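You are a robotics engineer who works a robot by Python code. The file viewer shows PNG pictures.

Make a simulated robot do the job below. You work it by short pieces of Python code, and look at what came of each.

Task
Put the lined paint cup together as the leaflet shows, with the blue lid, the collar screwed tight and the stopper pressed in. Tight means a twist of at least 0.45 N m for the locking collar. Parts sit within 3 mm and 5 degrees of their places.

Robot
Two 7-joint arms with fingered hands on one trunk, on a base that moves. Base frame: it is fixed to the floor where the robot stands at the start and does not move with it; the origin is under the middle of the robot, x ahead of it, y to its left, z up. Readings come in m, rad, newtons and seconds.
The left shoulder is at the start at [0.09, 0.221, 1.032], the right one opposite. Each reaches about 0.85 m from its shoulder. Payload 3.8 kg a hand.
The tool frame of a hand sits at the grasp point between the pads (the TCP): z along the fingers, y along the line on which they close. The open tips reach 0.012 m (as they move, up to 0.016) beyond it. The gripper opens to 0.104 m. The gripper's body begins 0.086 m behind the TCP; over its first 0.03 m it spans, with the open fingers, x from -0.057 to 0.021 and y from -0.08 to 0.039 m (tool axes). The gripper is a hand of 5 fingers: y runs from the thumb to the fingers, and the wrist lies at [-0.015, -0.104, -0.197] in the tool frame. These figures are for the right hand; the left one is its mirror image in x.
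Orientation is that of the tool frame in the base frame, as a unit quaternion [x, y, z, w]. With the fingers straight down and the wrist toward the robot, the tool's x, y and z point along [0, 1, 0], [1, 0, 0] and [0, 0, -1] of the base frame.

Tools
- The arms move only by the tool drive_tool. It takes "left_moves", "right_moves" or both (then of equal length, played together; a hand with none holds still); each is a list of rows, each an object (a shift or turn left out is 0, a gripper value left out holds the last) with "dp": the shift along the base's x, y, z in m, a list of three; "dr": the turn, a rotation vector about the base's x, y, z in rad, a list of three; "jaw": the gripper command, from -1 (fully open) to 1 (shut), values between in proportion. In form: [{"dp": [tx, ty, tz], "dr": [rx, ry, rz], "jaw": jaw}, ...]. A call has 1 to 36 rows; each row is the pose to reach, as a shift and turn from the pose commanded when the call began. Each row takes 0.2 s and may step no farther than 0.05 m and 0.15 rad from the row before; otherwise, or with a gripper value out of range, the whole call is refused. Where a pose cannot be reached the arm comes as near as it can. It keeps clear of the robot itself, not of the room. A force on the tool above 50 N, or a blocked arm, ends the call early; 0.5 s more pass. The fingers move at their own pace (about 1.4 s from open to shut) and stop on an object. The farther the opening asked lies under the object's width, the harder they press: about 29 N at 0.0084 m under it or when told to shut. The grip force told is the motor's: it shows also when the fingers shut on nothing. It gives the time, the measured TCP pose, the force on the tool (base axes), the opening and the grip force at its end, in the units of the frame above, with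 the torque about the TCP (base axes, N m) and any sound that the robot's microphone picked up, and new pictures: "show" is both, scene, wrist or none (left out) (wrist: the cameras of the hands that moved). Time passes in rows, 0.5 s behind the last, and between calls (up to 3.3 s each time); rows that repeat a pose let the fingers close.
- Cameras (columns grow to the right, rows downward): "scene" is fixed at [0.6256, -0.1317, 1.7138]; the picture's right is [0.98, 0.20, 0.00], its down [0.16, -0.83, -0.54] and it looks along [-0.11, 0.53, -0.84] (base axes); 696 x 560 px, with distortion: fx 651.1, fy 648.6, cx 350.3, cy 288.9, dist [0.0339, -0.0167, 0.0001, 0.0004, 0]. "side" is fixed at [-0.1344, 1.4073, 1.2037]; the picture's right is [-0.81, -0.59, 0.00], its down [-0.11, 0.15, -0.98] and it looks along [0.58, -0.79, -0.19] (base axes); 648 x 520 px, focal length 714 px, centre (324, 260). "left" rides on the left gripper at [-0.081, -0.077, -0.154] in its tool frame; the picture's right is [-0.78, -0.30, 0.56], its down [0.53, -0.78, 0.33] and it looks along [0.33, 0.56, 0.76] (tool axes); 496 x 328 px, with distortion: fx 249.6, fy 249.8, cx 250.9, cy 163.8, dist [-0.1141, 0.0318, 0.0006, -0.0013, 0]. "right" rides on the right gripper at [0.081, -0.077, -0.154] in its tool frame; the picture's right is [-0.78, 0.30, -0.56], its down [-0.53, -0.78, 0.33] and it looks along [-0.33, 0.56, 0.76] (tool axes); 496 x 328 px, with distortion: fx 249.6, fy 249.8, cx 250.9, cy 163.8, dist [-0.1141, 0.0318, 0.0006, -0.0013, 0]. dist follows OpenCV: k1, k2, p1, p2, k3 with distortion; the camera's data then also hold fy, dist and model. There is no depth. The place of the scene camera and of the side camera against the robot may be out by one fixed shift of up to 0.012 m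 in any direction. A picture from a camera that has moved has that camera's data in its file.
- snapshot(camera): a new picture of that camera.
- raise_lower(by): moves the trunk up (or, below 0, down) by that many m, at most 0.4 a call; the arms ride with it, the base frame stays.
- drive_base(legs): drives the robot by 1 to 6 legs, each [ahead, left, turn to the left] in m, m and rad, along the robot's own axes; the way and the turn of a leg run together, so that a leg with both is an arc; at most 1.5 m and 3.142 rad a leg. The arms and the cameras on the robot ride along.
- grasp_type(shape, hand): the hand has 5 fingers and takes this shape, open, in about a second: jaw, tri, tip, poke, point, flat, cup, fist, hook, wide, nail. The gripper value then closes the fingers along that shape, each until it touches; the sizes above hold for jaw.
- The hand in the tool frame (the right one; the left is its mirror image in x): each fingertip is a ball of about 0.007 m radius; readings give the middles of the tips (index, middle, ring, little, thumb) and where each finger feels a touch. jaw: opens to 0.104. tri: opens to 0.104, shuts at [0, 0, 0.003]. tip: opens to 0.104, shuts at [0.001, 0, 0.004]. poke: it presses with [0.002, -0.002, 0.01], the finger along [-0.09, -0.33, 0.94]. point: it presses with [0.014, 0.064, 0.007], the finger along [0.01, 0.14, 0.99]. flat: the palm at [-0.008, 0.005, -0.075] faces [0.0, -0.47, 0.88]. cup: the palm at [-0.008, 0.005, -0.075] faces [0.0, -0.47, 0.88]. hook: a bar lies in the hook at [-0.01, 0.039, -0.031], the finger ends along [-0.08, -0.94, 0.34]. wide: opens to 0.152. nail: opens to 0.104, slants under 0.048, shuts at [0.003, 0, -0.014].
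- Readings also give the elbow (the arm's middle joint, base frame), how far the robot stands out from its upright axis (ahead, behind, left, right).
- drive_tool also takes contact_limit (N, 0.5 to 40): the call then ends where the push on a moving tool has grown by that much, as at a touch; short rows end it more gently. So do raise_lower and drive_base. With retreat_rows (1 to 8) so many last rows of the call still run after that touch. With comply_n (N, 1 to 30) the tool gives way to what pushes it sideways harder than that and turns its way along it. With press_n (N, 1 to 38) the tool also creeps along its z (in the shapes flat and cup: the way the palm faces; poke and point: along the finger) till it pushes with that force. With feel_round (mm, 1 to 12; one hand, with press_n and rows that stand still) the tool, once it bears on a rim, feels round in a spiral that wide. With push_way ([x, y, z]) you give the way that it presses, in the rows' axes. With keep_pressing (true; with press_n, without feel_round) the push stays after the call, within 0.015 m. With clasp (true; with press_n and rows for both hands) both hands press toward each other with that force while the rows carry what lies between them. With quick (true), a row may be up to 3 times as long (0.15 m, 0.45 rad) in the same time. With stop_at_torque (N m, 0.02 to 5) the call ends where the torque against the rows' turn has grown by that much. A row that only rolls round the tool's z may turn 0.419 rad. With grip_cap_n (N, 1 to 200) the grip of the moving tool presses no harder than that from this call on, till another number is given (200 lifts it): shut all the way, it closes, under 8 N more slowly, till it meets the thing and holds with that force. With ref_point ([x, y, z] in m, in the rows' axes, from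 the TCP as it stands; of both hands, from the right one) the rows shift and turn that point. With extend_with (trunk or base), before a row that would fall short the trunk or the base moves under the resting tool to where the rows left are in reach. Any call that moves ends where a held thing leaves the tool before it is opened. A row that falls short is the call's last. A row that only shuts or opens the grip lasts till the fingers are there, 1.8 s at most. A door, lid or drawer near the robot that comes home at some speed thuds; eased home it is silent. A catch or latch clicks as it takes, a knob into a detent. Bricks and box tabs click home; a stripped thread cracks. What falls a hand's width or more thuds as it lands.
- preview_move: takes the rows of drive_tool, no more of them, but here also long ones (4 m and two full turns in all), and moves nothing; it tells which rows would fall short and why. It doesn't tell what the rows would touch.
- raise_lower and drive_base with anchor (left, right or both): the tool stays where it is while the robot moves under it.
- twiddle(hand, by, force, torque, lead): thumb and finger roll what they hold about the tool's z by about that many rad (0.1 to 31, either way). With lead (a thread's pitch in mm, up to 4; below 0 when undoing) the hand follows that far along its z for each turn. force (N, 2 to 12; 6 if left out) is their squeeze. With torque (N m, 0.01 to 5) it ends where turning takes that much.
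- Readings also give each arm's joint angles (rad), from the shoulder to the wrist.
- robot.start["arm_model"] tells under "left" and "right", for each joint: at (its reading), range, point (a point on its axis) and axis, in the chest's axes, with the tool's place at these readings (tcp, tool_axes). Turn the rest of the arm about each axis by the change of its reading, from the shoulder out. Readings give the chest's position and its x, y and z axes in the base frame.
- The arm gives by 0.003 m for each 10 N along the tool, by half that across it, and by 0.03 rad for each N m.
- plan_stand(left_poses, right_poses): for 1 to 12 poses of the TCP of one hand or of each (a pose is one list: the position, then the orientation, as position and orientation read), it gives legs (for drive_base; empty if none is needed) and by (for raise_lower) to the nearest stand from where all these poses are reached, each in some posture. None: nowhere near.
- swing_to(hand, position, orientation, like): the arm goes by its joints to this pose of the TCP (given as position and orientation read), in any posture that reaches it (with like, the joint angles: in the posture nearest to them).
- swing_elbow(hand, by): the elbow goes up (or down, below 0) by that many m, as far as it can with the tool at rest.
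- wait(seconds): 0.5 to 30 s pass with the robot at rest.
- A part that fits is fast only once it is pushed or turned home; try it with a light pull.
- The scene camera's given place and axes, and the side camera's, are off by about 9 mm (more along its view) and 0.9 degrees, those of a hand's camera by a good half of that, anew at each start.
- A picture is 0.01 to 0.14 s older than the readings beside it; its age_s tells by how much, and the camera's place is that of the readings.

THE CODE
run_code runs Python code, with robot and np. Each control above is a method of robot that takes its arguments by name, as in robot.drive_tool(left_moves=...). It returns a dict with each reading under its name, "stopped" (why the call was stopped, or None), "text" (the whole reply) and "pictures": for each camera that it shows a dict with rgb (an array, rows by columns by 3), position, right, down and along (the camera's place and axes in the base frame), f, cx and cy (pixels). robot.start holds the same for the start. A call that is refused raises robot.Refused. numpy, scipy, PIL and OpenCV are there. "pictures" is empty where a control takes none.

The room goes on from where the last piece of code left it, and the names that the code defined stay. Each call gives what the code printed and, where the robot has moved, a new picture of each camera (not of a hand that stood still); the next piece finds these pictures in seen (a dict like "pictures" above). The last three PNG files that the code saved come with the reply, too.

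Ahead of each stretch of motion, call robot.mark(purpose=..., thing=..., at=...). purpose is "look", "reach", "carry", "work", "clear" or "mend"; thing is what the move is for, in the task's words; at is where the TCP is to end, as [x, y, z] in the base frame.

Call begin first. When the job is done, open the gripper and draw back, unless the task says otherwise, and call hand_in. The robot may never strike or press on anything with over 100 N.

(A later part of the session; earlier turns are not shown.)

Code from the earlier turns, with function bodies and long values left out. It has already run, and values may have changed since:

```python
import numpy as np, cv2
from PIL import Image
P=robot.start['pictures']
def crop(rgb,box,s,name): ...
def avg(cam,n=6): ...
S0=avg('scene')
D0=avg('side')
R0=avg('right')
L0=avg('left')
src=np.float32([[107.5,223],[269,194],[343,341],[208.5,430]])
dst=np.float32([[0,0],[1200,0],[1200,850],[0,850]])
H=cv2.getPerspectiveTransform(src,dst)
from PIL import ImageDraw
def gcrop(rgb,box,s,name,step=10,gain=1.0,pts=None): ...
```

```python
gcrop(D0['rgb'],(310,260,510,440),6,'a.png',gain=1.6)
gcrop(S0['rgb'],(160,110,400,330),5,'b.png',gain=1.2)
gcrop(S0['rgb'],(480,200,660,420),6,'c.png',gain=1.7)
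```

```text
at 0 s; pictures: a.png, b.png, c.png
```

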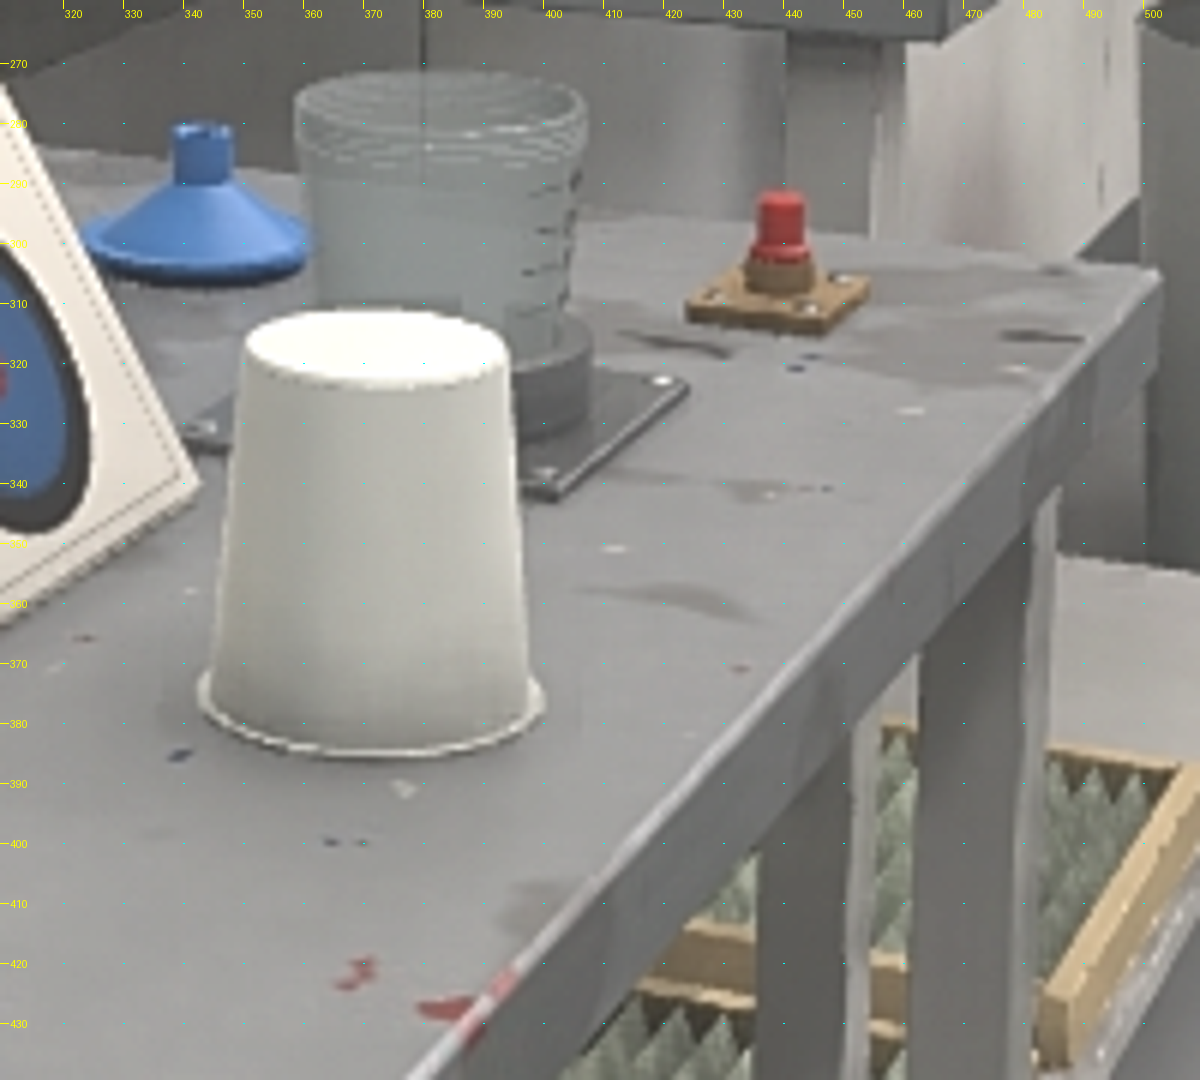

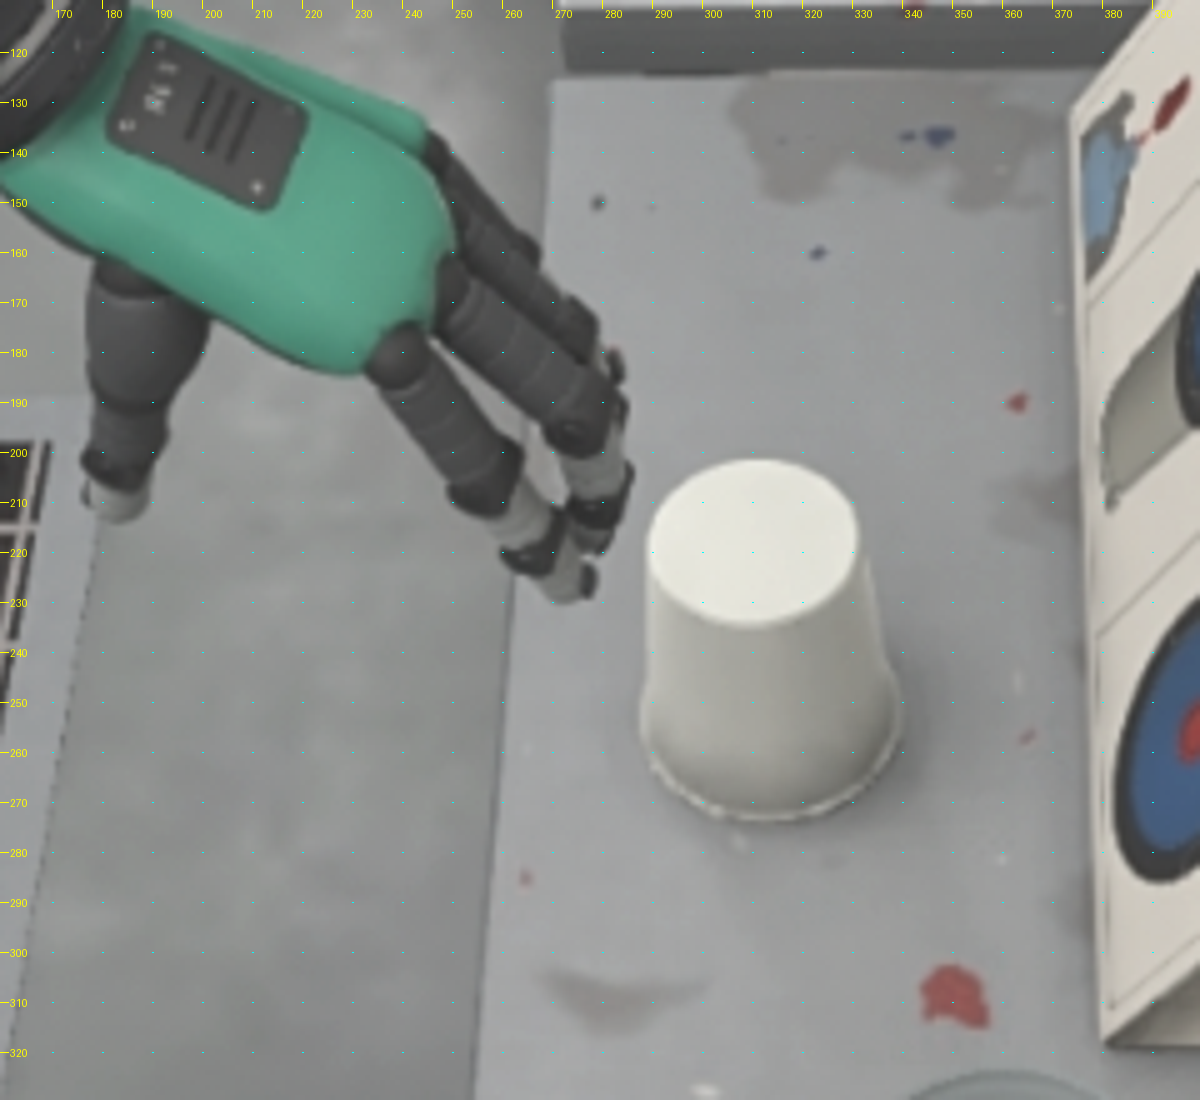

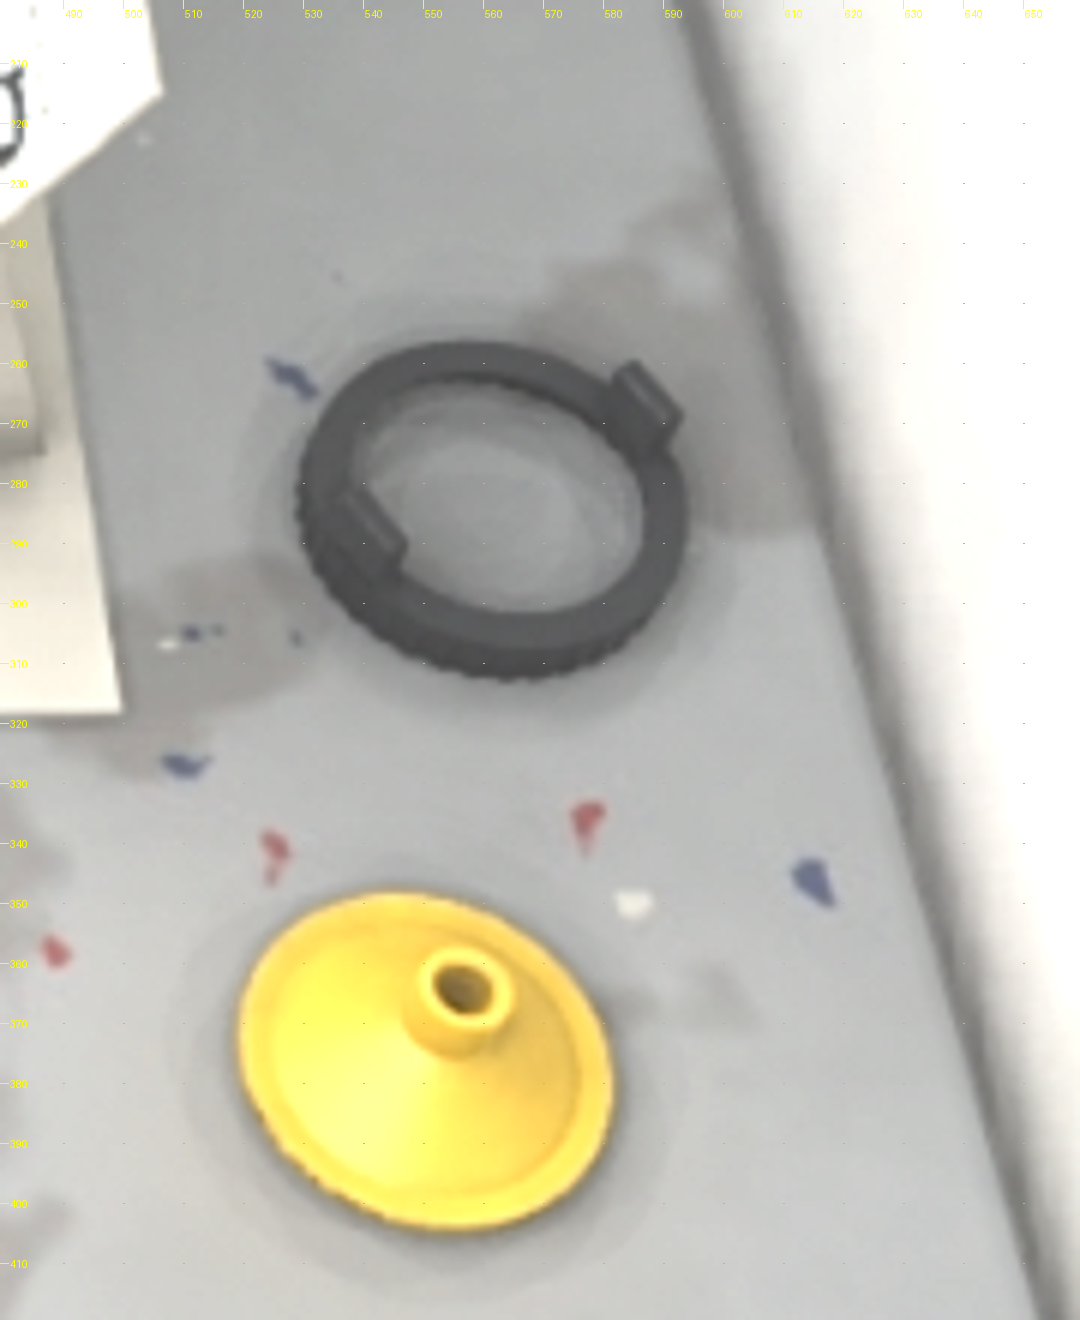

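```python
from scipy.spatial.transform import Rotation as Rot
from scipy.optimize import least_squares
def camRT(p,d=None):
    R=np.array([p['right'],p['down'],p['along']],float).T
    U,_,Vt=np.linalg.svd(R); R=U@Vt
    t=np.array(p['position'],float)
    if d is not None:
        t=t+R@d[:3]; R=R@Rot.from_rotvec(d[3:6]).as_matrix()
    return R,t
def proj(p,X,d=None):
    R,t=camRT(p,d); X=np.atleast_2d(X); c=(X-t)@R
    x=c[:,0]/c[:,2]; y=c[:,1]/c[:,2]
    k=p.get('dist')
    if k is not None:
        r2=x*x+y*y; f=1+k[0]*r2+k[1]*r2*r2+k[4]*r2**3
        x,y=x*f+2*k[2]*x*y+k[3]*(r2+2*x*x), y*f+k[2]*(r2+2*y*y)+2*k[3]*x*y
    return np.stack([p['f']*x+p['cx'],p.get('fy',p['f'])*y+p['cy']],1)
def ray(p,uv,d=None):
    R,t=camRT(p,d)
    K=np.array([[p['f'],0,p['cx']],[0,p.get('fy',p['f']),p['cy']],[0,0,1]])
    k=p.get('dist'); k=np.zeros(5) if k is None else np.array(k,float)
    n=cv2.undistortPointsIter(np.array(uv,float).reshape(-1,1,2),K,k,None,None,(3,100,1e-10)).reshape(-1,2)
    v=np.c_[n,np.ones(len(n))]@R.T
    return t,v/np.linalg.norm(v,axis=1)[:,None]
def onz(p,uv,z,d=None):
    t,v=ray(p,uv,d); return t+v*((z-t[2])/v[:,2])[:,None]
obs={
'A':dict(S=(322.7,348.2),R=(4.0,130.5),L=(327.8,168.1),D=(400.2,338)),
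'B':dict(S=(394.8,347.3),R=(44.3,78.5),L=(294,131.1),D=(344.3,330.4)),
'C':dict(S=(398.4,415.2),R=(108.4,107.3),L=(334.8,92.7)),
'Dd':dict(S=(322.3,416.2),R=(80.3,158.8),L=(376.1,124.5),D=(419.8,322.8)),
'h1':dict(S=(306.4,486.8),R=(136.8,191),L=(431.7,87.9),D=(444.3,310.7)),
'h2':dict(S=(330,486.6),R=(143,174.7),L=(415.8,79),D=(428.7,308.5)),
'h3':dict(S=(329.8,518.5),R=(164.8,182.8)),
'h4':dict(S=(305.8,518.6),R=(159.5,198.8),L=(451.2,69.8),D=(449.8,305.8)),
'stop':dict(S=(317,495.8),R=(155.7,181.8),L=(433,62.2),D=(439.7,292)),
'blue':dict(S=(475.2,470.3),R=(177.7,83.2),L=(333.3,26.7),D=(343.2,280.8)),
'yel':dict(S=(556.3,364.2),R=(131.2,4.4),L=(251.7,54.9)),
't_red1':dict(S=(453.4,356.5),R=(78.2,51.5),L=(278,105.2)),
't_red2':dict(S=(488.7,358),R=(93,35.7),L=(267.8,92.8)),
't_bl':dict(S=(510,327),R=(75.7,9.7),L=(244.8,100.5)),
't_dd':dict(S=(464,380.6),R=(102,58.3),L=(288.2,89.9)),
't_w1':dict(S=(501.2,430.7),R=(147.3,63),L=(302.2,56.9)),
't_n1':dict(S=(475,435.3),R=(143.7,76.5),L=(314,61.5)),
't_w2':dict(S=(444.3,348.7),R=(67.7,52),L=(276.7,112.4)),
't_n2':dict(S=(301,455.3),R=(106.3,187.2),L=(414.3,113.7),D=(442,320.8)),
't_n3':dict(S=(300,465.8),R=(115.7,190.8),L=(421.8,107.2),D=(444.6,318.8)),
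't_n4':dict(S=(386.5,513.8),R=(172.3,148.2),L=(396.6,49.7)),
't_w3':dict(S=(300.6,327.7),L=(323.8,198),D=(411.7,350.8)),
't_big':dict(S=(349.8,308.7),L=(286,179.3)),
'leafc':dict(S=(499.7,318.3),R=(64.3,8.8),L=(242.7,107.2)),
't_p1':dict(S=(264.6,285),L=(308.8,256),D=(432.8,370.8)),
't_p2':dict(S=(365,256.8),L=(244.2,202.8),D=(323.3,365.8)),
't_w4':dict(S=(359.8,281.3),L=(263,190.8),D=(341.2,357.8)),
't_w5':dict(R=(74,207.5),L=(422.6,144.5),D=(461.3,327.8)),
't_w6':dict(R=(111,231),L=(465.7,123.4),D=(478.8,321)),
't_r3':dict(S=(362.8,190),D=(None)),
}
del obs['t_r3']
views={'S':(S0,'scene'),'D':(D0,'side'),'R':(R0,'right'),'L':(L0,'left')}
def tri(o,dd=None):
    A=np.zeros((3,3));b=np.zeros(3)
    for k,uv in o.items():
        t,v=ray(views[k][0],uv,None if dd is None else dd[views[k][1]]); v=v[0]; M=np.eye(3)-np.outer(v,v); A+=M;b+=M@t
    return np.linalg.solve(A,b)
cams=['scene','side','right','left']
sig={'scene':(0.008,0.011),'side':(0.008,0.011),'right':(0.0035,0.006),'left':(0.0035,0.006)}
known=[]  # (view,uv,X,sigma px)
def BA(verbose=True):
    names=list(obs)
    X0=np.array([tri(obs[n]) for n in names])
    def un(x):
        return {c:x[6*i:6*i+6] for i,c in enumerate(cams)},x[24],x[25:].reshape(-1,3)
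    byv={k:[(i,obs[n][k]) for i,n in enumerate(names) if k in obs[n]] for k in views}
    ti=[i for i,n in enumerate(names) if n.startswith('t_')]
    def res(x):
        dd,zt,X=un(x); r=[]
        for k,l in byv.items():
            if not l: continue
            r.append(((proj(views[k][0],X[[i for i,_ in l]],dd[views[k][1]])-np.array([u for _,u in l]))/0.4).ravel())
        r.append((X[ti,2]-zt)/0.0002)
        for c in cams: r.append(np.r_[dd[c][:3]/sig[c][0],dd[c][3:]/sig[c][1]])
        for k,uv,Xk,s in known: r.append((proj(views[k][0],Xk,dd[views[k][1]])[0]-uv)/s)
        return np.concatenate(r)
    s=least_squares(res,np.r_[np.zeros(24),np.median(X0[ti,2]),X0.ravel()],loss='soft_l1',f_scale=2.5,x_scale=0.001)
    dd,zt,X=un(s.x)
    C=np.linalg.inv(s.jac.T@s.jac); sd=np.sqrt(np.diag(C))
    if verbose:
        print('cost',s.cost,'zt',zt,sd[24])
        for c in cams: print(c,np.round(dd[c][:3]*1000,1),np.round(np.degrees(dd[c][3:]),2))
        for i,n in enumerate(names):
            print(n,X[i].round(4),(sd[25+3*i:28+3*i]*1000).round(1),{k:tuple((proj(views[k][0],X[i],dd[views[k][1]])[0]-uv).round(1).tolist()) for k,uv in obs[n].items()})
    return dd,zt,dict(zip(names,X))
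dd,zt,XP=BA()
def tips(r,h):
    return np.array(r[h+'_position'])+Rot.from_quat(r[h+'_orientation']).apply(np.array(r[h+'_fingertips']))
T=np.r_[tips(robot.start,'left'),tips(robot.start,'right')]
print(proj(S0,T,dd['scene']).round(1)); print(proj(D0,T,dd['side']).round(1))
print(proj(R0,T[5:],dd['right']).round(1));print(proj(L0,T[:5],dd['left']).round(1))
gcrop(S0['rgb'],(160,150,320,250),7,'a.png',gain=1.5,pts=proj(S0,T,dd['scene']))
gcrop(S0['rgb'],(180,400,320,540),7,'b.png',gain=1.5,pts=proj(S0,T,dd['scene']))
gcrop(D0['rgb'],(390,100,560,230),7,'c.png',gain=1.8,pts=proj(D0,T,dd['side']))
```

```text
cost 13.269755162761987 zt 0.8000135564796027 0.0037359540472281976
scene [ 4.3 -0.6  1.3] [-0.26  0.31  0.84]
side [-3.6  3.3  3.4] [-0.31 -0.35 -0.26]
right [1.5 1.4 1.4] [-0.09 -0.02 -0.23]
left [-2.   1.9 -1.5] [-0.27  0.05  0.01]
A [0.5003 0.3208 0.8065] [2.8 2.8 3.7] {'S': (-0.1, -0.1), 'R': (-0.0, -0.1), 'L': (-0.1, -0.3), 'D': (0.2, 0.2)}
B [0.6106 0.3422 0.8065] [3.1 2.9 3.8] {'S': (-0.1, 0.0), 'R': (0.0, 0.0), 'L': (0.1, 0.1), 'D': (-0.3, -0.1)}
C [0.632  0.2325 0.8064] [3.2 2.9 3.9] {'S': (0.0, -0.0), 'R': (-0.1, 0.0), 'L': (0.0, -0.1)}
Dd [0.522  0.2109 0.8063] [2.9 2.8 3.8] {'S': (-0.4, 0.0), 'R': (0.2, -0.0), 'L': (-0.1, 0.1), 'D': (-0.3, -0.0)}
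h1 [0.522  0.1059 0.8082] [2.9 2.9 3.8] {'S': (-0.1, 0.2), 'R': (-0.0, -0.2), 'L': (-0.0, 0.2), 'D': (-0.0, -0.2)}
h2 [0.5539 0.1122 0.8082] [3.  3.  3.8] {'S': (-0.0, 0.0), 'R': (-0.0, -0.3), 'L': (-0.1, -0.2), 'D': (0.5, 0.2)}
h3 [0.5619 0.0708 0.8073] [3.1 3.1 4. ] {'S': (-0.0, 0.0), 'R': (-0.0, -0.0)}
h4 [0.5303 0.0647 0.8083] [3.  3.1 3.8] {'S': (-0.1, -0.0), 'R': (0.1, -0.3), 'L': (0.1, 0.2), 'D': (-0.1, -0.0)}
stop [0.5421 0.0887 0.8408] [2.9 3.  3.6] {'S': (-0.0, -0.1), 'R': (-0.0, -0.3), 'L': (0.1, -0.2), 'D': (0.3, 0.3)}
blue [0.7428 0.157  0.8498] [3.7 3.1 3.6] {'S': (-0.1, 0.0), 'R': (-0.1, 0.1), 'L': (-0.2, -0.2), 'D': (-0.0, 0.1)}
yel [0.8462 0.3336 0.8511] [4.1 3.3 3.7] {'S': (-0.1, 0.1), 'R': (0.1, -0.0), 'L': (-0.3, 0.1)}
t_red1 [0.7025 0.3461 0.8   ] [3.5 3.1 3.7] {'S': (0.0, -0.0), 'R': (0.0, -0.0), 'L': (0.1, 0.1)}
t_red2 [0.7565 0.3532 0.8   ] [3.8 3.2 3.7] {'S': (-0.0, 0.1), 'R': (0.0, -0.0), 'L': (-0.1, 0.0)}
t_bl [0.7862 0.4148 0.8   ] [3.9 3.4 3.7] {'S': (0.1, -0.0), 'R': (-0.0, 0.1), 'L': (0.0, 0.0)}
t_dd [0.7222 0.3081 0.8   ] [3.6 3.1 3.7] {'S': (-0.0, 0.0), 'R': (0.0, -0.2), 'L': (0.1, 0.1)}
t_w1 [0.7822 0.2387 0.8   ] [3.9 3.2 3.7] {'S': (0.1, -0.1), 'R': (0.1, 0.1), 'L': (0.1, 0.1)}
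t_n1 [0.7454 0.2248 0.8   ] [3.7 3.1 3.7] {'S': (0.1, -0.1), 'R': (0.1, 0.1), 'L': (0.1, 0.1)}
t_w2 [0.6874 0.357  0.8   ] [3.5 3.1 3.7] {'S': (0.1, 0.1), 'R': (-0.1, 0.1), 'L': (-0.1, 0.0)}
t_n2 [0.5037 0.1509 0.8   ] [2.8 2.8 3.7] {'S': (0.0, -0.4), 'R': (0.3, 0.2), 'L': (0.0, -0.1), 'D': (-0.0, -0.1)}
t_n3 [0.506  0.1354 0.8   ] [2.8 2.9 3.7] {'S': (0.2, 0.0), 'R': (-0.0, 0.2), 'L': (0.1, 0.1), 'D': (-0.1, -0.1)}
t_n4 [0.6361 0.0924 0.8   ] [3.3 3.1 3.7] {'S': (0.2, -0.0), 'R': (-0.2, 0.2), 'L': (0.2, 0.0)}
t_w3 [0.4574 0.3539 0.8   ] [2.8 2.8 3.7] {'S': (0.1, -0.1), 'L': (-0.0, -0.0), 'D': (0.2, 0.0)}
t_big [0.5286 0.4028 0.8   ] [3.  3.  3.7] {'S': (0.2, -0.1), 'L': (0.3, 0.2)}
leafc [0.7688 0.4265 0.8021] [3.9 3.4 4. ] {'S': (-0.0, 0.1), 'R': (-0.1, -0.1), 'L': (0.1, 0.0)}
t_p1 [0.38   0.4224 0.8   ] [2.7 2.9 3.7] {'S': (-0.1, 0.1), 'L': (-0.1, -0.0), 'D': (-0.1, 0.1)}
t_p2 [0.535  0.5094 0.8   ] [3.  3.2 3.7] {'S': (-0.1, 0.0), 'L': (-0.2, -0.2), 'D': (0.0, 0.0)}
t_w4 [0.5351 0.4584 0.8   ] [3.  3.1 3.7] {'S': (-0.0, -0.1), 'L': (-0.0, -0.0), 'D': (0.0, -0.1)}
t_w5 [0.4507 0.1735 0.8   ] [2.7 2.8 3.7] {'R': (0.0, 0.2), 'L': (-0.1, 0.0), 'D': (-0.2, -0.0)}
t_w6 [0.4446 0.1065 0.8   ] [2.8 2.9 3.7] {'R': (-0.2, 0.2), 'L': (0.0, -0.2), 'D': (-0.1, -0.3)}
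[[270.7 223.8]
 [274.5 215.2]
 [277.8 202.2]
 [276.8 183.1]
 [181.9 206.9]
 [269.4 460. ]
 [267.3 478.2]
 [262.8 494.6]
 [252.4 506.1]
 [149.3 444.4]]
[[427.4 198.6]
 [422.2 200.7]
 [416.8 198.6]
 [414.3 187.6]
 [492.3 203.8]
 [464.7 166. ]
 [467.4 166.2]
 [470.7 163.6]
 [475.6 154.4]
 [520.5 167.4]]
[[260.3 147.2]
 [274.1 156.3]
 [290.6 164. ]
 [316.4 169.3]
 [218.2 286.1]]
[[237.8 146.9]
 [225.8 156.9]
 [208.1 165.1]
 [182.  169.5]
 [279.1 287. ]]
at 0 s; pictures: a.png, b.png, c.png
```

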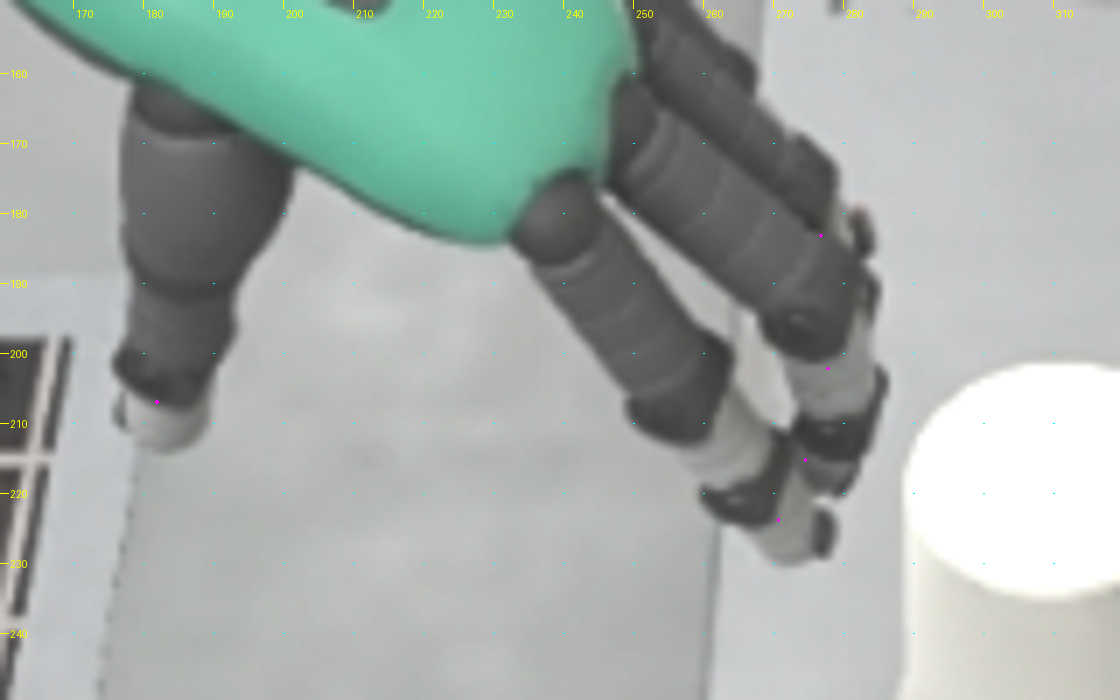

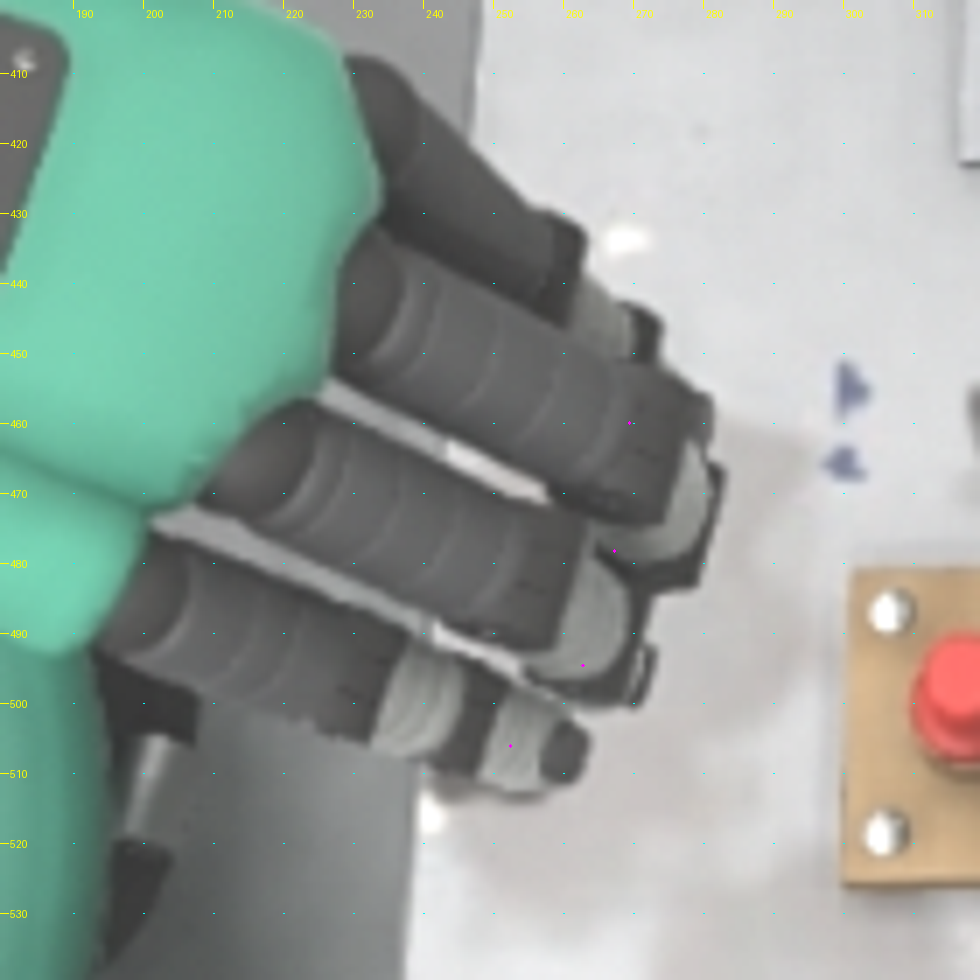

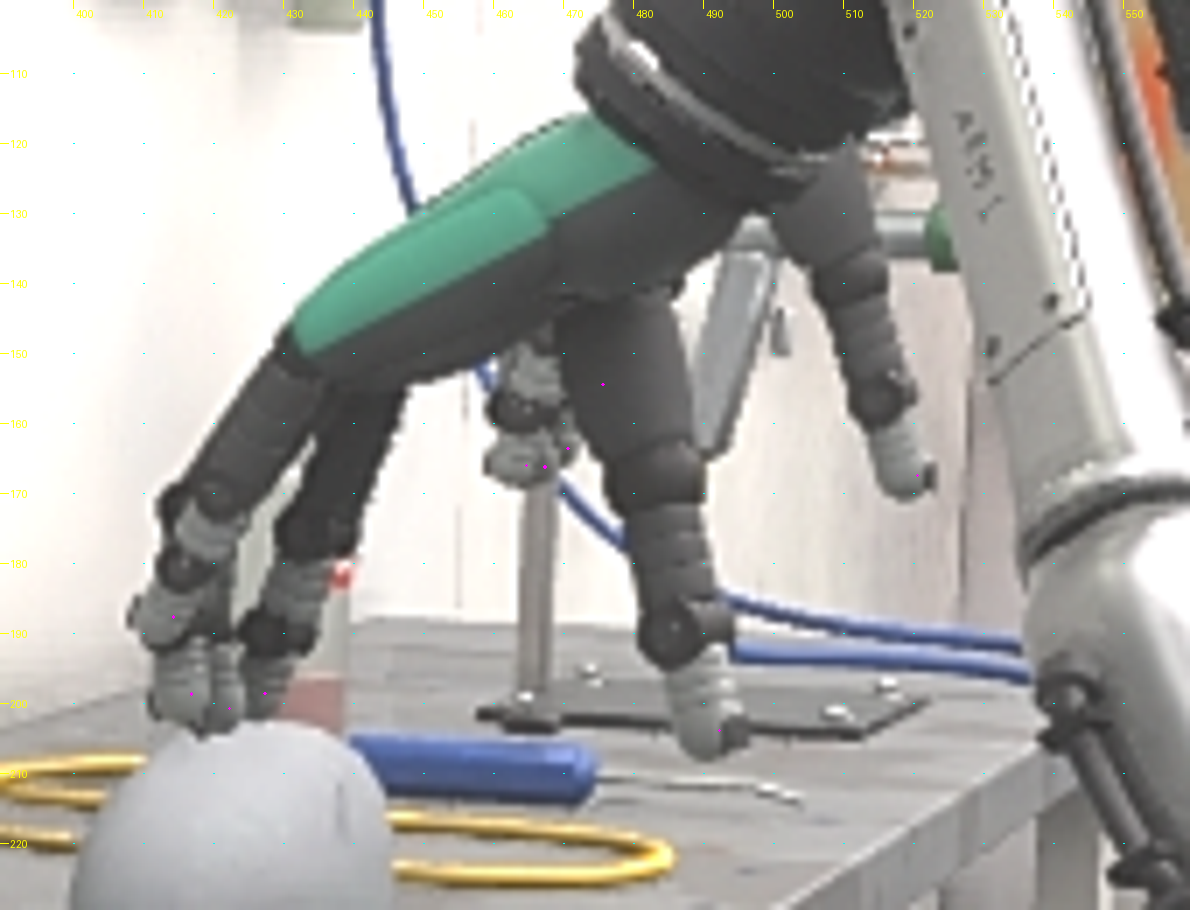

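```python
known[:]=[('S',(182.8,207.8),T[4],0.8),('S',(271.5,224.6),T[0],0.8),('S',(252.8,506.6),T[8],0.8),
 ('D',(490.9,203.6),T[4],0.7),('D',(518.9,167.1),T[9],0.7),('D',(412.8,187.7),T[3],0.7),('D',(415.3,198.7),T[2],0.7)]
dd,zt,XP=BA(False); print(zt,{c:(np.round(dd[c][:3]*1000,1),np.round(np.degrees(dd[c][3:]),2)) for c in cams})
for n in ['A','B','C','Dd','stop','blue','yel','leafc']: print(n,XP[n].round(4))
print('plate centre',np.mean([XP[n] for n in ['A','B','C','Dd']],0))
def circ(c,r,n=120,ax=None):
    a=np.linspace(0,2*np.pi,n,endpoint=False); Pp=np.c_[r*np.cos(a),r*np.sin(a),0*a]
    if ax is not None: Pp=Pp@ax.T
    return np.array(c)+Pp
def fitcirc(ob,x0,fixz=None,fixxy=None):
    # ob: list of (pic,d,pts)
    def res(x):
        z=x[2] if fixz is None else fixz
        xy=x[:2] if fixxy is None else fixxy
        r=[]
        for p,d,pts in ob:
            C=proj(p,circ([xy[0],xy[1],z],x[3],720),d)
            for q in pts:
                q=np.array(q); i=np.argmin(((C-q)**2).sum(1)); t=C[(i+1)%720]-C[i-1]; t/=np.linalg.norm(t)
                r.append(t[0]*(q-C[i])[1]-t[1]*(q-C[i])[0])
        return np.r_[r,(x-x0)*0.01]
    s=least_squares(res,np.array(x0,float),x_scale=0.001,diff_step=1e-5); x=s.x.copy()
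    if fixz is not None: x[2]=fixz
    if fixxy is not None: x[:2]=fixxy
    return x.round(4),np.round(np.std(s.fun[:-4]),2)
def cv(pts,x0,y0,s): return [(x0+a/s-0.5,y0+b/s-0.5) for a,b in pts]
S_=(S0,dd['scene']);D_=(D0,dd['side']);R_=(R0,dd['right']);L_=(L0,dd['left'])
print('cup rim outer',fitcirc([(*S_,cv([(402,119),(241,268),(571,262),(408,417),(290,160),(520,160),(290,372),(525,367)],280,300,5)),
 (*D_,cv([(294,103),(588,110),(440,71)],310,260,6)),(*R_,cv([(265,280),(97,410),(482,440),(320,575)],0,0,5)),(*L_,cv([(505,332),(333,500),(618,440),(440,597)],220,10,5))],[0.566,0.277,0.89,0.045]))
print('liner top',fitcirc([(*S_,cv([(760,459),(648,548),(858,535),(748,625),(680,487),(830,485),(680,603),(828,592)],160,110,5)),
 (*D_,cv([(245,343),(510,353),(377,308),(380,386)],310,260,6))],[0.45,0.5,0.9,0.035]))
print('liner lip',fitcirc([(*S_,cv([(639,715),(903,712),(765,823),(670,788),(868,785)],160,110,5)),
 (*D_,cv([(197,692),(547,702),(375,758),(260,741),(480,745)],310,260,6))],[0.45,0.5,0.8,0.043]))
print('lid rim',fitcirc([(*S_,cv([(945,733),(791,885),(1126,912),(972,1067),(840,772),(1070,782),(845,1012),(1085,1022)],280,300,5)),
 (*D_,cv([(313,238),(80,238)],310,260,6)),(*R_,cv([(750,452),(962,490),(835,379),(880,567)],0,0,5)),(*L_,cv([(494,182),(704,122),(570,240),(645,69)],220,10,5))],[0.743,0.157,0.81,0.043]))
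for z in (0.812,0.816,0.82):
  print('collar top outer',fitcirc([(*S_,cv([(465,340),(299,480),(688,520),(530,650),(350,378),(570,362),(660,595)],480,200,6))],[0.86,0.49,z,0.05],fixz=z+zt-0.8))
  print('collar top inner',fitcirc([(*S_,cv([(465,377),(350,465),(642,520),(525,612),(385,402),(560,396),(615,585),(440,596)],480,200,6))],[0.86,0.49,z,0.04],fixz=z+zt-0.8))
print('collar bottom',fitcirc([(*S_,cv([(295,510),(325,585),(400,650),(510,682),(600,662),(660,610)],480,200,6))],[0.86,0.49,0.8,0.05],fixz=zt))
# leaflet corners
for nm,a,b in [('top near',(506,215),(269,194)),('top far',(472,12),(107.5,223)),('bot near',(380,318),(343,341)),('bot far',(374,131),(208.5,430))]:
    print(nm,tri(dict(S=a,D=b),dd).round(3))
print('table edge',onz(S0,[(270,126),(254,330),(238,540),(570,122),(650,410)],zt,dd['scene']).round(3))
print('table corners',onz(R0,[(194,261),(244,53)],zt,dd['right']).round(3))
```

```text
0.8001367258167967 {'scene': (array([ 5.8, -1.8,  0.7]), array([-0.3 ,  0.14,  0.9 ])), 'side': (array([-0.7,  4.2,  1.8]), array([-0.26, -0.4 , -0.15])), 'right': (array([1.3, 2.1, 0.1]), array([-0.15, -0.01, -0.26])), 'left': (array([-2. ,  3.3, -2.5]), array([-0.25,  0.1 , -0.  ]))}
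A [0.4986 0.3208 0.8067]
B [0.6089 0.3421 0.8068]
C [0.6305 0.2325 0.8065]
Dd [0.5203 0.2109 0.8064]
stop [0.5406 0.0887 0.8409]
blue [0.7414 0.1569 0.8501]
yel [0.8447 0.3336 0.8511]
leafc [0.7671 0.4264 0.8022]
plate centre [0.56458241 0.27658562 0.80661856]
cup rim outer (array([0.5657, 0.2764, 0.9034, 0.0464]), np.float64(0.78))
liner top (array([0.444 , 0.5024, 0.8966, 0.0336]), np.float64(0.4))
liner lip (array([0.4446, 0.5022, 0.8018, 0.0456]), np.float64(0.22))
lid rim (array([0.7418, 0.1573, 0.8115, 0.0461]), np.float64(0.52))
collar top outer (array([0.861 , 0.5089, 0.8121, 0.0514]), np.float64(0.38))
collar top inner (array([0.8618, 0.5087, 0.8121, 0.0392]), np.float64(0.28))
collar top outer (array([0.86  , 0.5061, 0.8161, 0.0511]), np.float64(0.38))
collar top inner (array([0.8608, 0.5059, 0.8161, 0.0391]), np.float64(0.28))
collar top outer (array([0.859 , 0.5032, 0.8201, 0.0509]), np.float64(0.38))
collar top inner (array([0.8597, 0.503 , 0.8201, 0.0389]), np.float64(0.28))
collar bottom (array([0.8618, 0.5072, 0.8001, 0.0514]), np.float64(0.13))
top near [0.726 0.419 1.064]
top far [0.649 0.83  1.064]
bot near [0.578 0.391 0.804]
bot far [0.5   0.804 0.805]
table edge [[0.295 0.789 0.8  ]
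 [0.383 0.337 0.8  ]
 [0.445 0.024 0.8  ]
 [0.875 0.901 0.8  ]
 [0.993 0.31  0.8  ]]
table corners [[ 0.459 -0.047  0.8  ]
 [ 1.04   0.069  0.8  ]]
at 0 s; pictures: none, as the robot has not moved
```

```python
def Rdown(psi):
    c,s=np.cos(psi),np.sin(psi)
    return np.array([[-s,c,0],[c,s,0],[0,0,-1.]]).T
def pose(p,R): return [float(v) for v in list(p)+list(Rot.from_matrix(R).as_quat())]
COL=np.array([0.8612,0.5068,0.81]); CUP=np.array([0.565,0.2765,0.903]); LID=np.array([0.7416,0.157,0.842]); STP=np.array([0.5406,0.0887,0.833]); LIN=np.array([0.4443,0.5023,0.8])
for h in ('right','left'):
    for psi in (-30,0,30,60,90,120):
        try:
            r=robot.plan_stand(**{h+'_poses':[pose(COL,Rdown(np.radians(psi)))]})
            print(h,psi,r['text'])
        except Exception as e: print(h,psi,e)
```

```text
right -30 legs: [[0.075, 0.3, 0.0], [0.0, 0.0, 1.047]]
by: -0.1
right 0 legs: [[0.075, 0.45, 0.0], [0.0, 0.0, 0.524]]
by: -0.1
right 30 legs: [[0.075, 0.225, 0.0], [0.0, 0.0, 1.047]]
by: -0.1
right 60 legs: [[0.075, 0.375, 0.0], [0.0, 0.0, 1.047]]
by: -0.1
right 90 legs: [[0.15, 0.075, 0.0], [0.0, 0.0, 1.571]]
by: -0.1
right 120 legs: None
by: None
left -30 legs: [[0.075, 0.375, 0.0], [0.0, 0.0, -0.524]]
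by: -0.1
left 0 legs: [[0.15, 0.075, 0.0], [0.0, 0.0, -0.262]]
by: -0.1
left 30 legs: [[0.15, 0.075, 0.0], [0.0, 0.0, -0.262]]
by: -0.1
left 60 legs: [[0.15, 0.075, 0.0], [0.0, 0.0, -0.262]]
by: -0.1
left 90 legs: [[0.15, 0.075, 0.0], [0.0, 0.0, -0.524]]
by: -0.1
left 120 legs: [[0.15, 0.075, 0.0], [0.0, 0.0, -0.524]]
by: -0.1
at 0 s; pictures: scene, side
```

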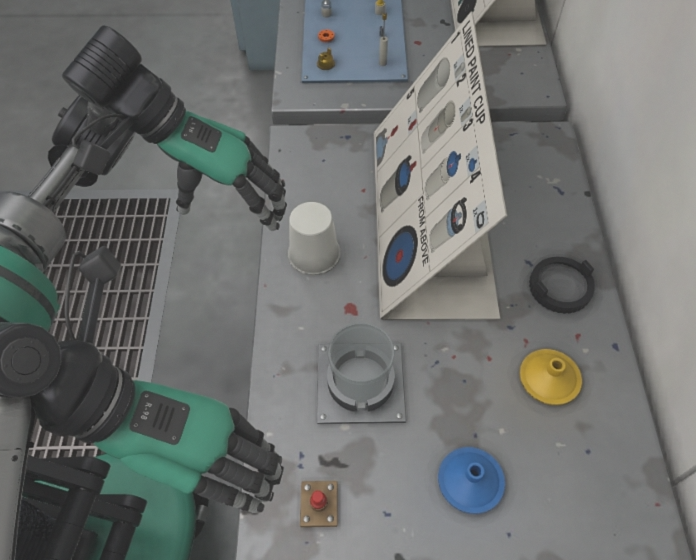

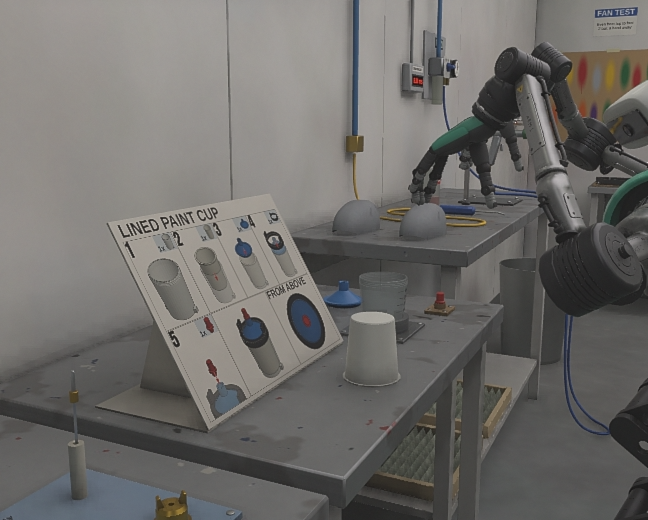

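```python
AM=robot.start['arm_model']
def rotm(a,t):
    x,y,z=a; K=np.array([[0,-z,y],[z,0,-x],[-y,x,0]]); return np.eye(3)+np.sin(t)*K+(1-np.cos(t))*K@K
MD={h:dict(at=np.array(m['at']),rg=np.array(m['range']),pt=np.array(m['point']),ax=np.array(m['axis'])/np.linalg.norm(m['axis'],axis=1)[:,None],tcp=np.array(m['tcp']),R=Rot.from_matrix(np.array(m['tool_axes']).T).as_matrix()) for h,m in AM.items()}
def fk(h,q,ch):
    m=MD[h]; R=ch[1].copy(); t=ch[0].copy(); pts=[];axs=[]
    for i in range(7):
        pts.append(R@m['pt'][i]+t); axs.append(R@m['ax'][i])
        Ri=rotm(m['ax'][i],q[i]-m['at'][i]); t=t+R@(m['pt'][i]-Ri@m['pt'][i]); R=R@Ri
    return R@m['tcp']+t,R@m['R'],np.array(pts),np.array(axs)
def chest_of(r): return np.array(r['chest position']),Rot.from_matrix(np.array(r['chest axes']).T).as_matrix()
CH0=chest_of(robot.start)
def chest_at(x,y,hd,ch=CH0):
    Rz=rotm([0,0,1],np.radians(hd)); return Rz@ch[0]+np.array([x,y,0]),Rz@ch[1]
def ik(h,p,R,ch,q0,it=60,null=0.0):
    m=MD[h]; q=np.array(q0,float); mid=m['rg'].mean(1); half=(m['rg'][:,1]-m['rg'][:,0])/2
    for k in range(it):
        P_,R_,pts,axs=fk(h,q,ch)
        e=np.r_[p-P_,0.3*Rot.from_matrix(R@R_.T).as_rotvec()]
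        if np.linalg.norm(e)<2e-4 and (null==0 or k>6): break
        J=np.r_[np.cross(axs,P_-pts).T,0.3*axs.T]
        w=np.ones(7)
        for _ in range(2):
            Jw=J*w; Ji=Jw.T@np.linalg.inv(Jw@Jw.T+1e-4*np.eye(6)); dq=Ji@e
            if null and k<6: dq+=(np.eye(7)-Ji@Jw)@(-null*((q-mid)/half)**5*w)
            bad=((q+dq>m['rg'][:,1])&(q>m['rg'][:,1]-1e-6))|((q+dq<m['rg'][:,0])&(q<m['rg'][:,0]+1e-6))
            if not bad.any(): break
            w[bad]=0
        n=np.abs(dq).max()
        if n>0.4: dq*=0.4/n
        q=np.clip(q+dq,m['rg'][:,0],m['rg'][:,1])
    return q,np.linalg.norm(e),pts
def margin(h,q): return float(np.min(np.minimum(q-MD[h]['rg'][:,0],MD[h]['rg'][:,1]-q)))
LF=np.array([[0.578,0.391,0.804],[0.726,0.419,1.064],[0.649,0.83,1.064],[0.5,0.804,0.805]])
def dleaf(X):
    X=np.atleast_2d(X); o=LF[0]; a=LF[1]-o; b=LF[3]-o
    s=np.clip((X-o)@a/(a@a),0,1); t=np.clip((X-o)@b/(b@b),0,1)
    return np.linalg.norm(X-(o+s[:,None]*a+t[:,None]*b),axis=1)
def armclear(h,q,ch):
    P_,R_,pts,axs=fk(h,q,ch); sg=1 if h=='right' else -1
    s=np.linspace(0,1,12)[:,None]
    fa=pts[3]*(1-s)+pts[5]*s; ua=pts[1]*(1-s)+pts[3]*s
    cam=P_+R_@np.array([sg*0.081,-0.077,-0.154])
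    hand=pts[5]*(1-s)+(P_+R_@np.array([-sg*0.015,0,-0.09]))*s
    return dict(fore=round(dleaf(fa).min()-0.045,3),upper=round(dleaf(ua).min()-0.06,3),wrist=round(dleaf(pts[5])[0]-0.06,3),cam=round(dleaf(cam)[0]-0.03,3),hand=round(dleaf(hand).min()-0.05,3))
for h in MD: print(fk(h,robot.start[h+'_joint angles'],CH0)[0],robot.start[h+'_position'],fk(h,MD[h]['at'],CH0)[2][[1,3,5]].round(3))
rng=np.random.default_rng(0)
def sols(h,p,R,ch,n=14):
    out=[]
    for i in range(n):
        q0=MD[h]['at'] if i==0 else rng.uniform(MD[h]['rg'][:,0],MD[h]['rg'][:,1])*0.8
        q,e,pts=ik(h,p,R,ch,q0)
        if e<5e-4: out.append(q)
    return out
for st in [(0.12,0.15,45),(0.09,0.25,50),(0.10,0.2,60)]:
    ch=chest_at(*st)
    for psi in (30,45,60,75,90):
        ss=sols('right',COL,Rdown(np.radians(psi)),ch)
        if not ss: print(st,psi,'none'); continue
        q=max(ss,key=lambda q:margin('right',q)); pts=fk('right',q,ch)[2]
        print(st,psi,'d',np.linalg.norm(pts[5]-pts[1]).round(3),q.round(2),'elb',pts[3].round(2),armclear('right',q,ch))
print(onz(S0,[(195,500),(190,550),(150,480)],0.25,dd['scene']),onz(S0,[(195,500),(190,550)],0.45,dd['scene']))
gcrop(S0['rgb'],(0,230,260,560),3.5,'a.png',gain=1.5,step=20)
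gcrop(D0['rgb'],(440,20,648,520),2.5,'b.png',gain=1.5,step=20)
```

```text
[0.3800303  0.35658151 1.0713392 ] [0.3799, 0.3562, 1.0711] [[0.091 0.222 1.033]
 [0.12  0.513 1.015]
 [0.276 0.371 1.268]]
[0.45928199 0.04283995 1.1075455 ] [0.4599, 0.0418, 1.1067] [[ 0.091 -0.221  1.033]
 [ 0.359 -0.26   1.145]
 [ 0.355  0.028  1.305]]
(0.12, 0.15, 45) 30 d 0.583 [ 1.69  0.54 -1.31  0.91 -2.19  1.1  -2.44] elb [0.61 0.16 1.  ] {'fore': np.float64(0.01), 'upper': np.float64(0.199), 'wrist': np.float64(0.017), 'cam': np.float64(0.063), 'hand': np.float64(0.027)}
(0.12, 0.15, 45) 45 d 0.585 [ 1.56  0.52 -0.99  0.89  0.93 -1.1   0.28] elb [0.61 0.15 0.97] {'fore': np.float64(0.032), 'upper': np.float64(0.197), 'wrist': np.float64(0.031), 'cam': np.float64(0.055), 'hand': np.float64(0.041)}
(0.12, 0.15, 45) 60 d 0.596 [ 1.5   0.44 -0.71  0.78  0.93 -1.14 -0.16] elb [0.6  0.17 0.96] {'fore': np.float64(0.051), 'upper': np.float64(0.182), 'wrist': np.float64(0.052), 'cam': np.float64(0.053), 'hand': np.float64(0.062)}
(0.12, 0.15, 45) 75 d 0.614 [ 1.54  0.22 -0.07  0.52  0.54 -1.27 -0.7 ] elb [0.58 0.21 0.97] {'fore': np.float64(0.054), 'upper': np.float64(0.147), 'wrist': np.float64(0.076), 'cam': np.float64(0.057), 'hand': np.float64(0.086)}
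(0.12, 0.15, 45) 90 none
(0.09, 0.25, 50) 30 d 0.532 [ 1.87  1.04 -1.67  1.29  1.18 -0.98  0.75] elb [0.61 0.16 1.03] {'fore': np.float64(0.006), 'upper': np.float64(0.205), 'wrist': np.float64(0.016), 'cam': np.float64(0.063), 'hand': np.float64(0.026)}
(0.09, 0.25, 50) 45 d 0.54 [ 1.22  0.88 -0.6   1.24  0.92 -1.2   0.18] elb [0.59 0.17 0.93] {'fore': np.float64(0.03), 'upper': np.float64(0.173), 'wrist': np.float64(0.031), 'cam': np.float64(0.055), 'hand': np.float64(0.041)}
(0.09, 0.25, 50) 60 d 0.556 [ 1.49  1.   -1.06  1.13  1.38 -1.03 -0.12] elb [0.61 0.16 0.98] {'fore': np.float64(0.05), 'upper': np.float64(0.192), 'wrist': np.float64(0.052), 'cam': np.float64(0.053), 'hand': np.float64(0.062)}
(0.09, 0.25, 50) 75 d 0.577 [ 1.81  0.98 -1.57  0.96  1.9  -0.95 -0.57] elb [0.61 0.18 1.02] {'fore': np.float64(0.063), 'upper': np.float64(0.188), 'wrist': np.float64(0.076), 'cam': np.float64(0.057), 'hand': np.float64(0.086)}
(0.09, 0.25, 50) 90 d 0.603 [ 1.45  0.72 -0.55  0.7  -1.83  1.38  2.18] elb [0.6  0.23 0.97] {'fore': np.float64(0.061), 'upper': np.float64(0.123), 'wrist': np.float64(0.101), 'cam': np.float64(0.068), 'hand': np.float64(0.111)}
(0.1, 0.2, 60) 30 d 0.52 [ 1.02  0.94 -0.36  1.36  0.67 -1.34  0.54] elb [0.61 0.18 0.92] {'fore': np.float64(0.013), 'upper': np.float64(0.168), 'wrist': np.float64(0.016), 'cam': np.float64(0.063), 'hand': np.float64(0.026)}
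(0.1, 0.2, 60) 45 d 0.528 [ 1.07  1.05 -0.47  1.31  0.94 -1.19  0.27] elb [0.61 0.16 0.94] {'fore': np.float64(0.034), 'upper': np.float64(0.188), 'wrist': np.float64(0.031), 'cam': np.float64(0.055), 'hand': np.float64(0.041)}
(0.1, 0.2, 60) 60 d 0.542 [ 1.17  1.1  -0.62  1.22  1.23 -1.11 -0.07] elb [0.62 0.15 0.96] {'fore': np.float64(0.055), 'upper': np.float64(0.194), 'wrist': np.float64(0.052), 'cam': np.float64(0.053), 'hand': np.float64(0.062)}
(0.1, 0.2, 60) 75 d 0.564 [ 1.99  1.18 -1.85  1.07  1.99 -0.87 -0.51] elb [0.63 0.16 1.04] {'fore': np.float64(0.068), 'upper': np.float64(0.203), 'wrist': np.float64(0.076), 'cam': np.float64(0.057), 'hand': np.float64(0.086)}
(0.1, 0.2, 60) 90 d 0.589 [ 1.31  0.93 -0.51  0.85 -1.74  1.34  2.29] elb [0.62 0.2  0.96] {'fore': np.float64(0.076), 'upper': np.float64(0.144), 'wrist': np.float64(0.102), 'cam': np.float64(0.068), 'hand': np.float64(0.112)}
[[0.21707948 0.17936367 0.25      ]
 [0.23883016 0.07811856 0.25      ]
 [0.10441301 0.20394377 0.25      ]] [[0.2736116  0.13728273 0.45      ]
 [0.29239126 0.04986715 0.45      ]]
at 0 s; pictures: a.png, b.png
```

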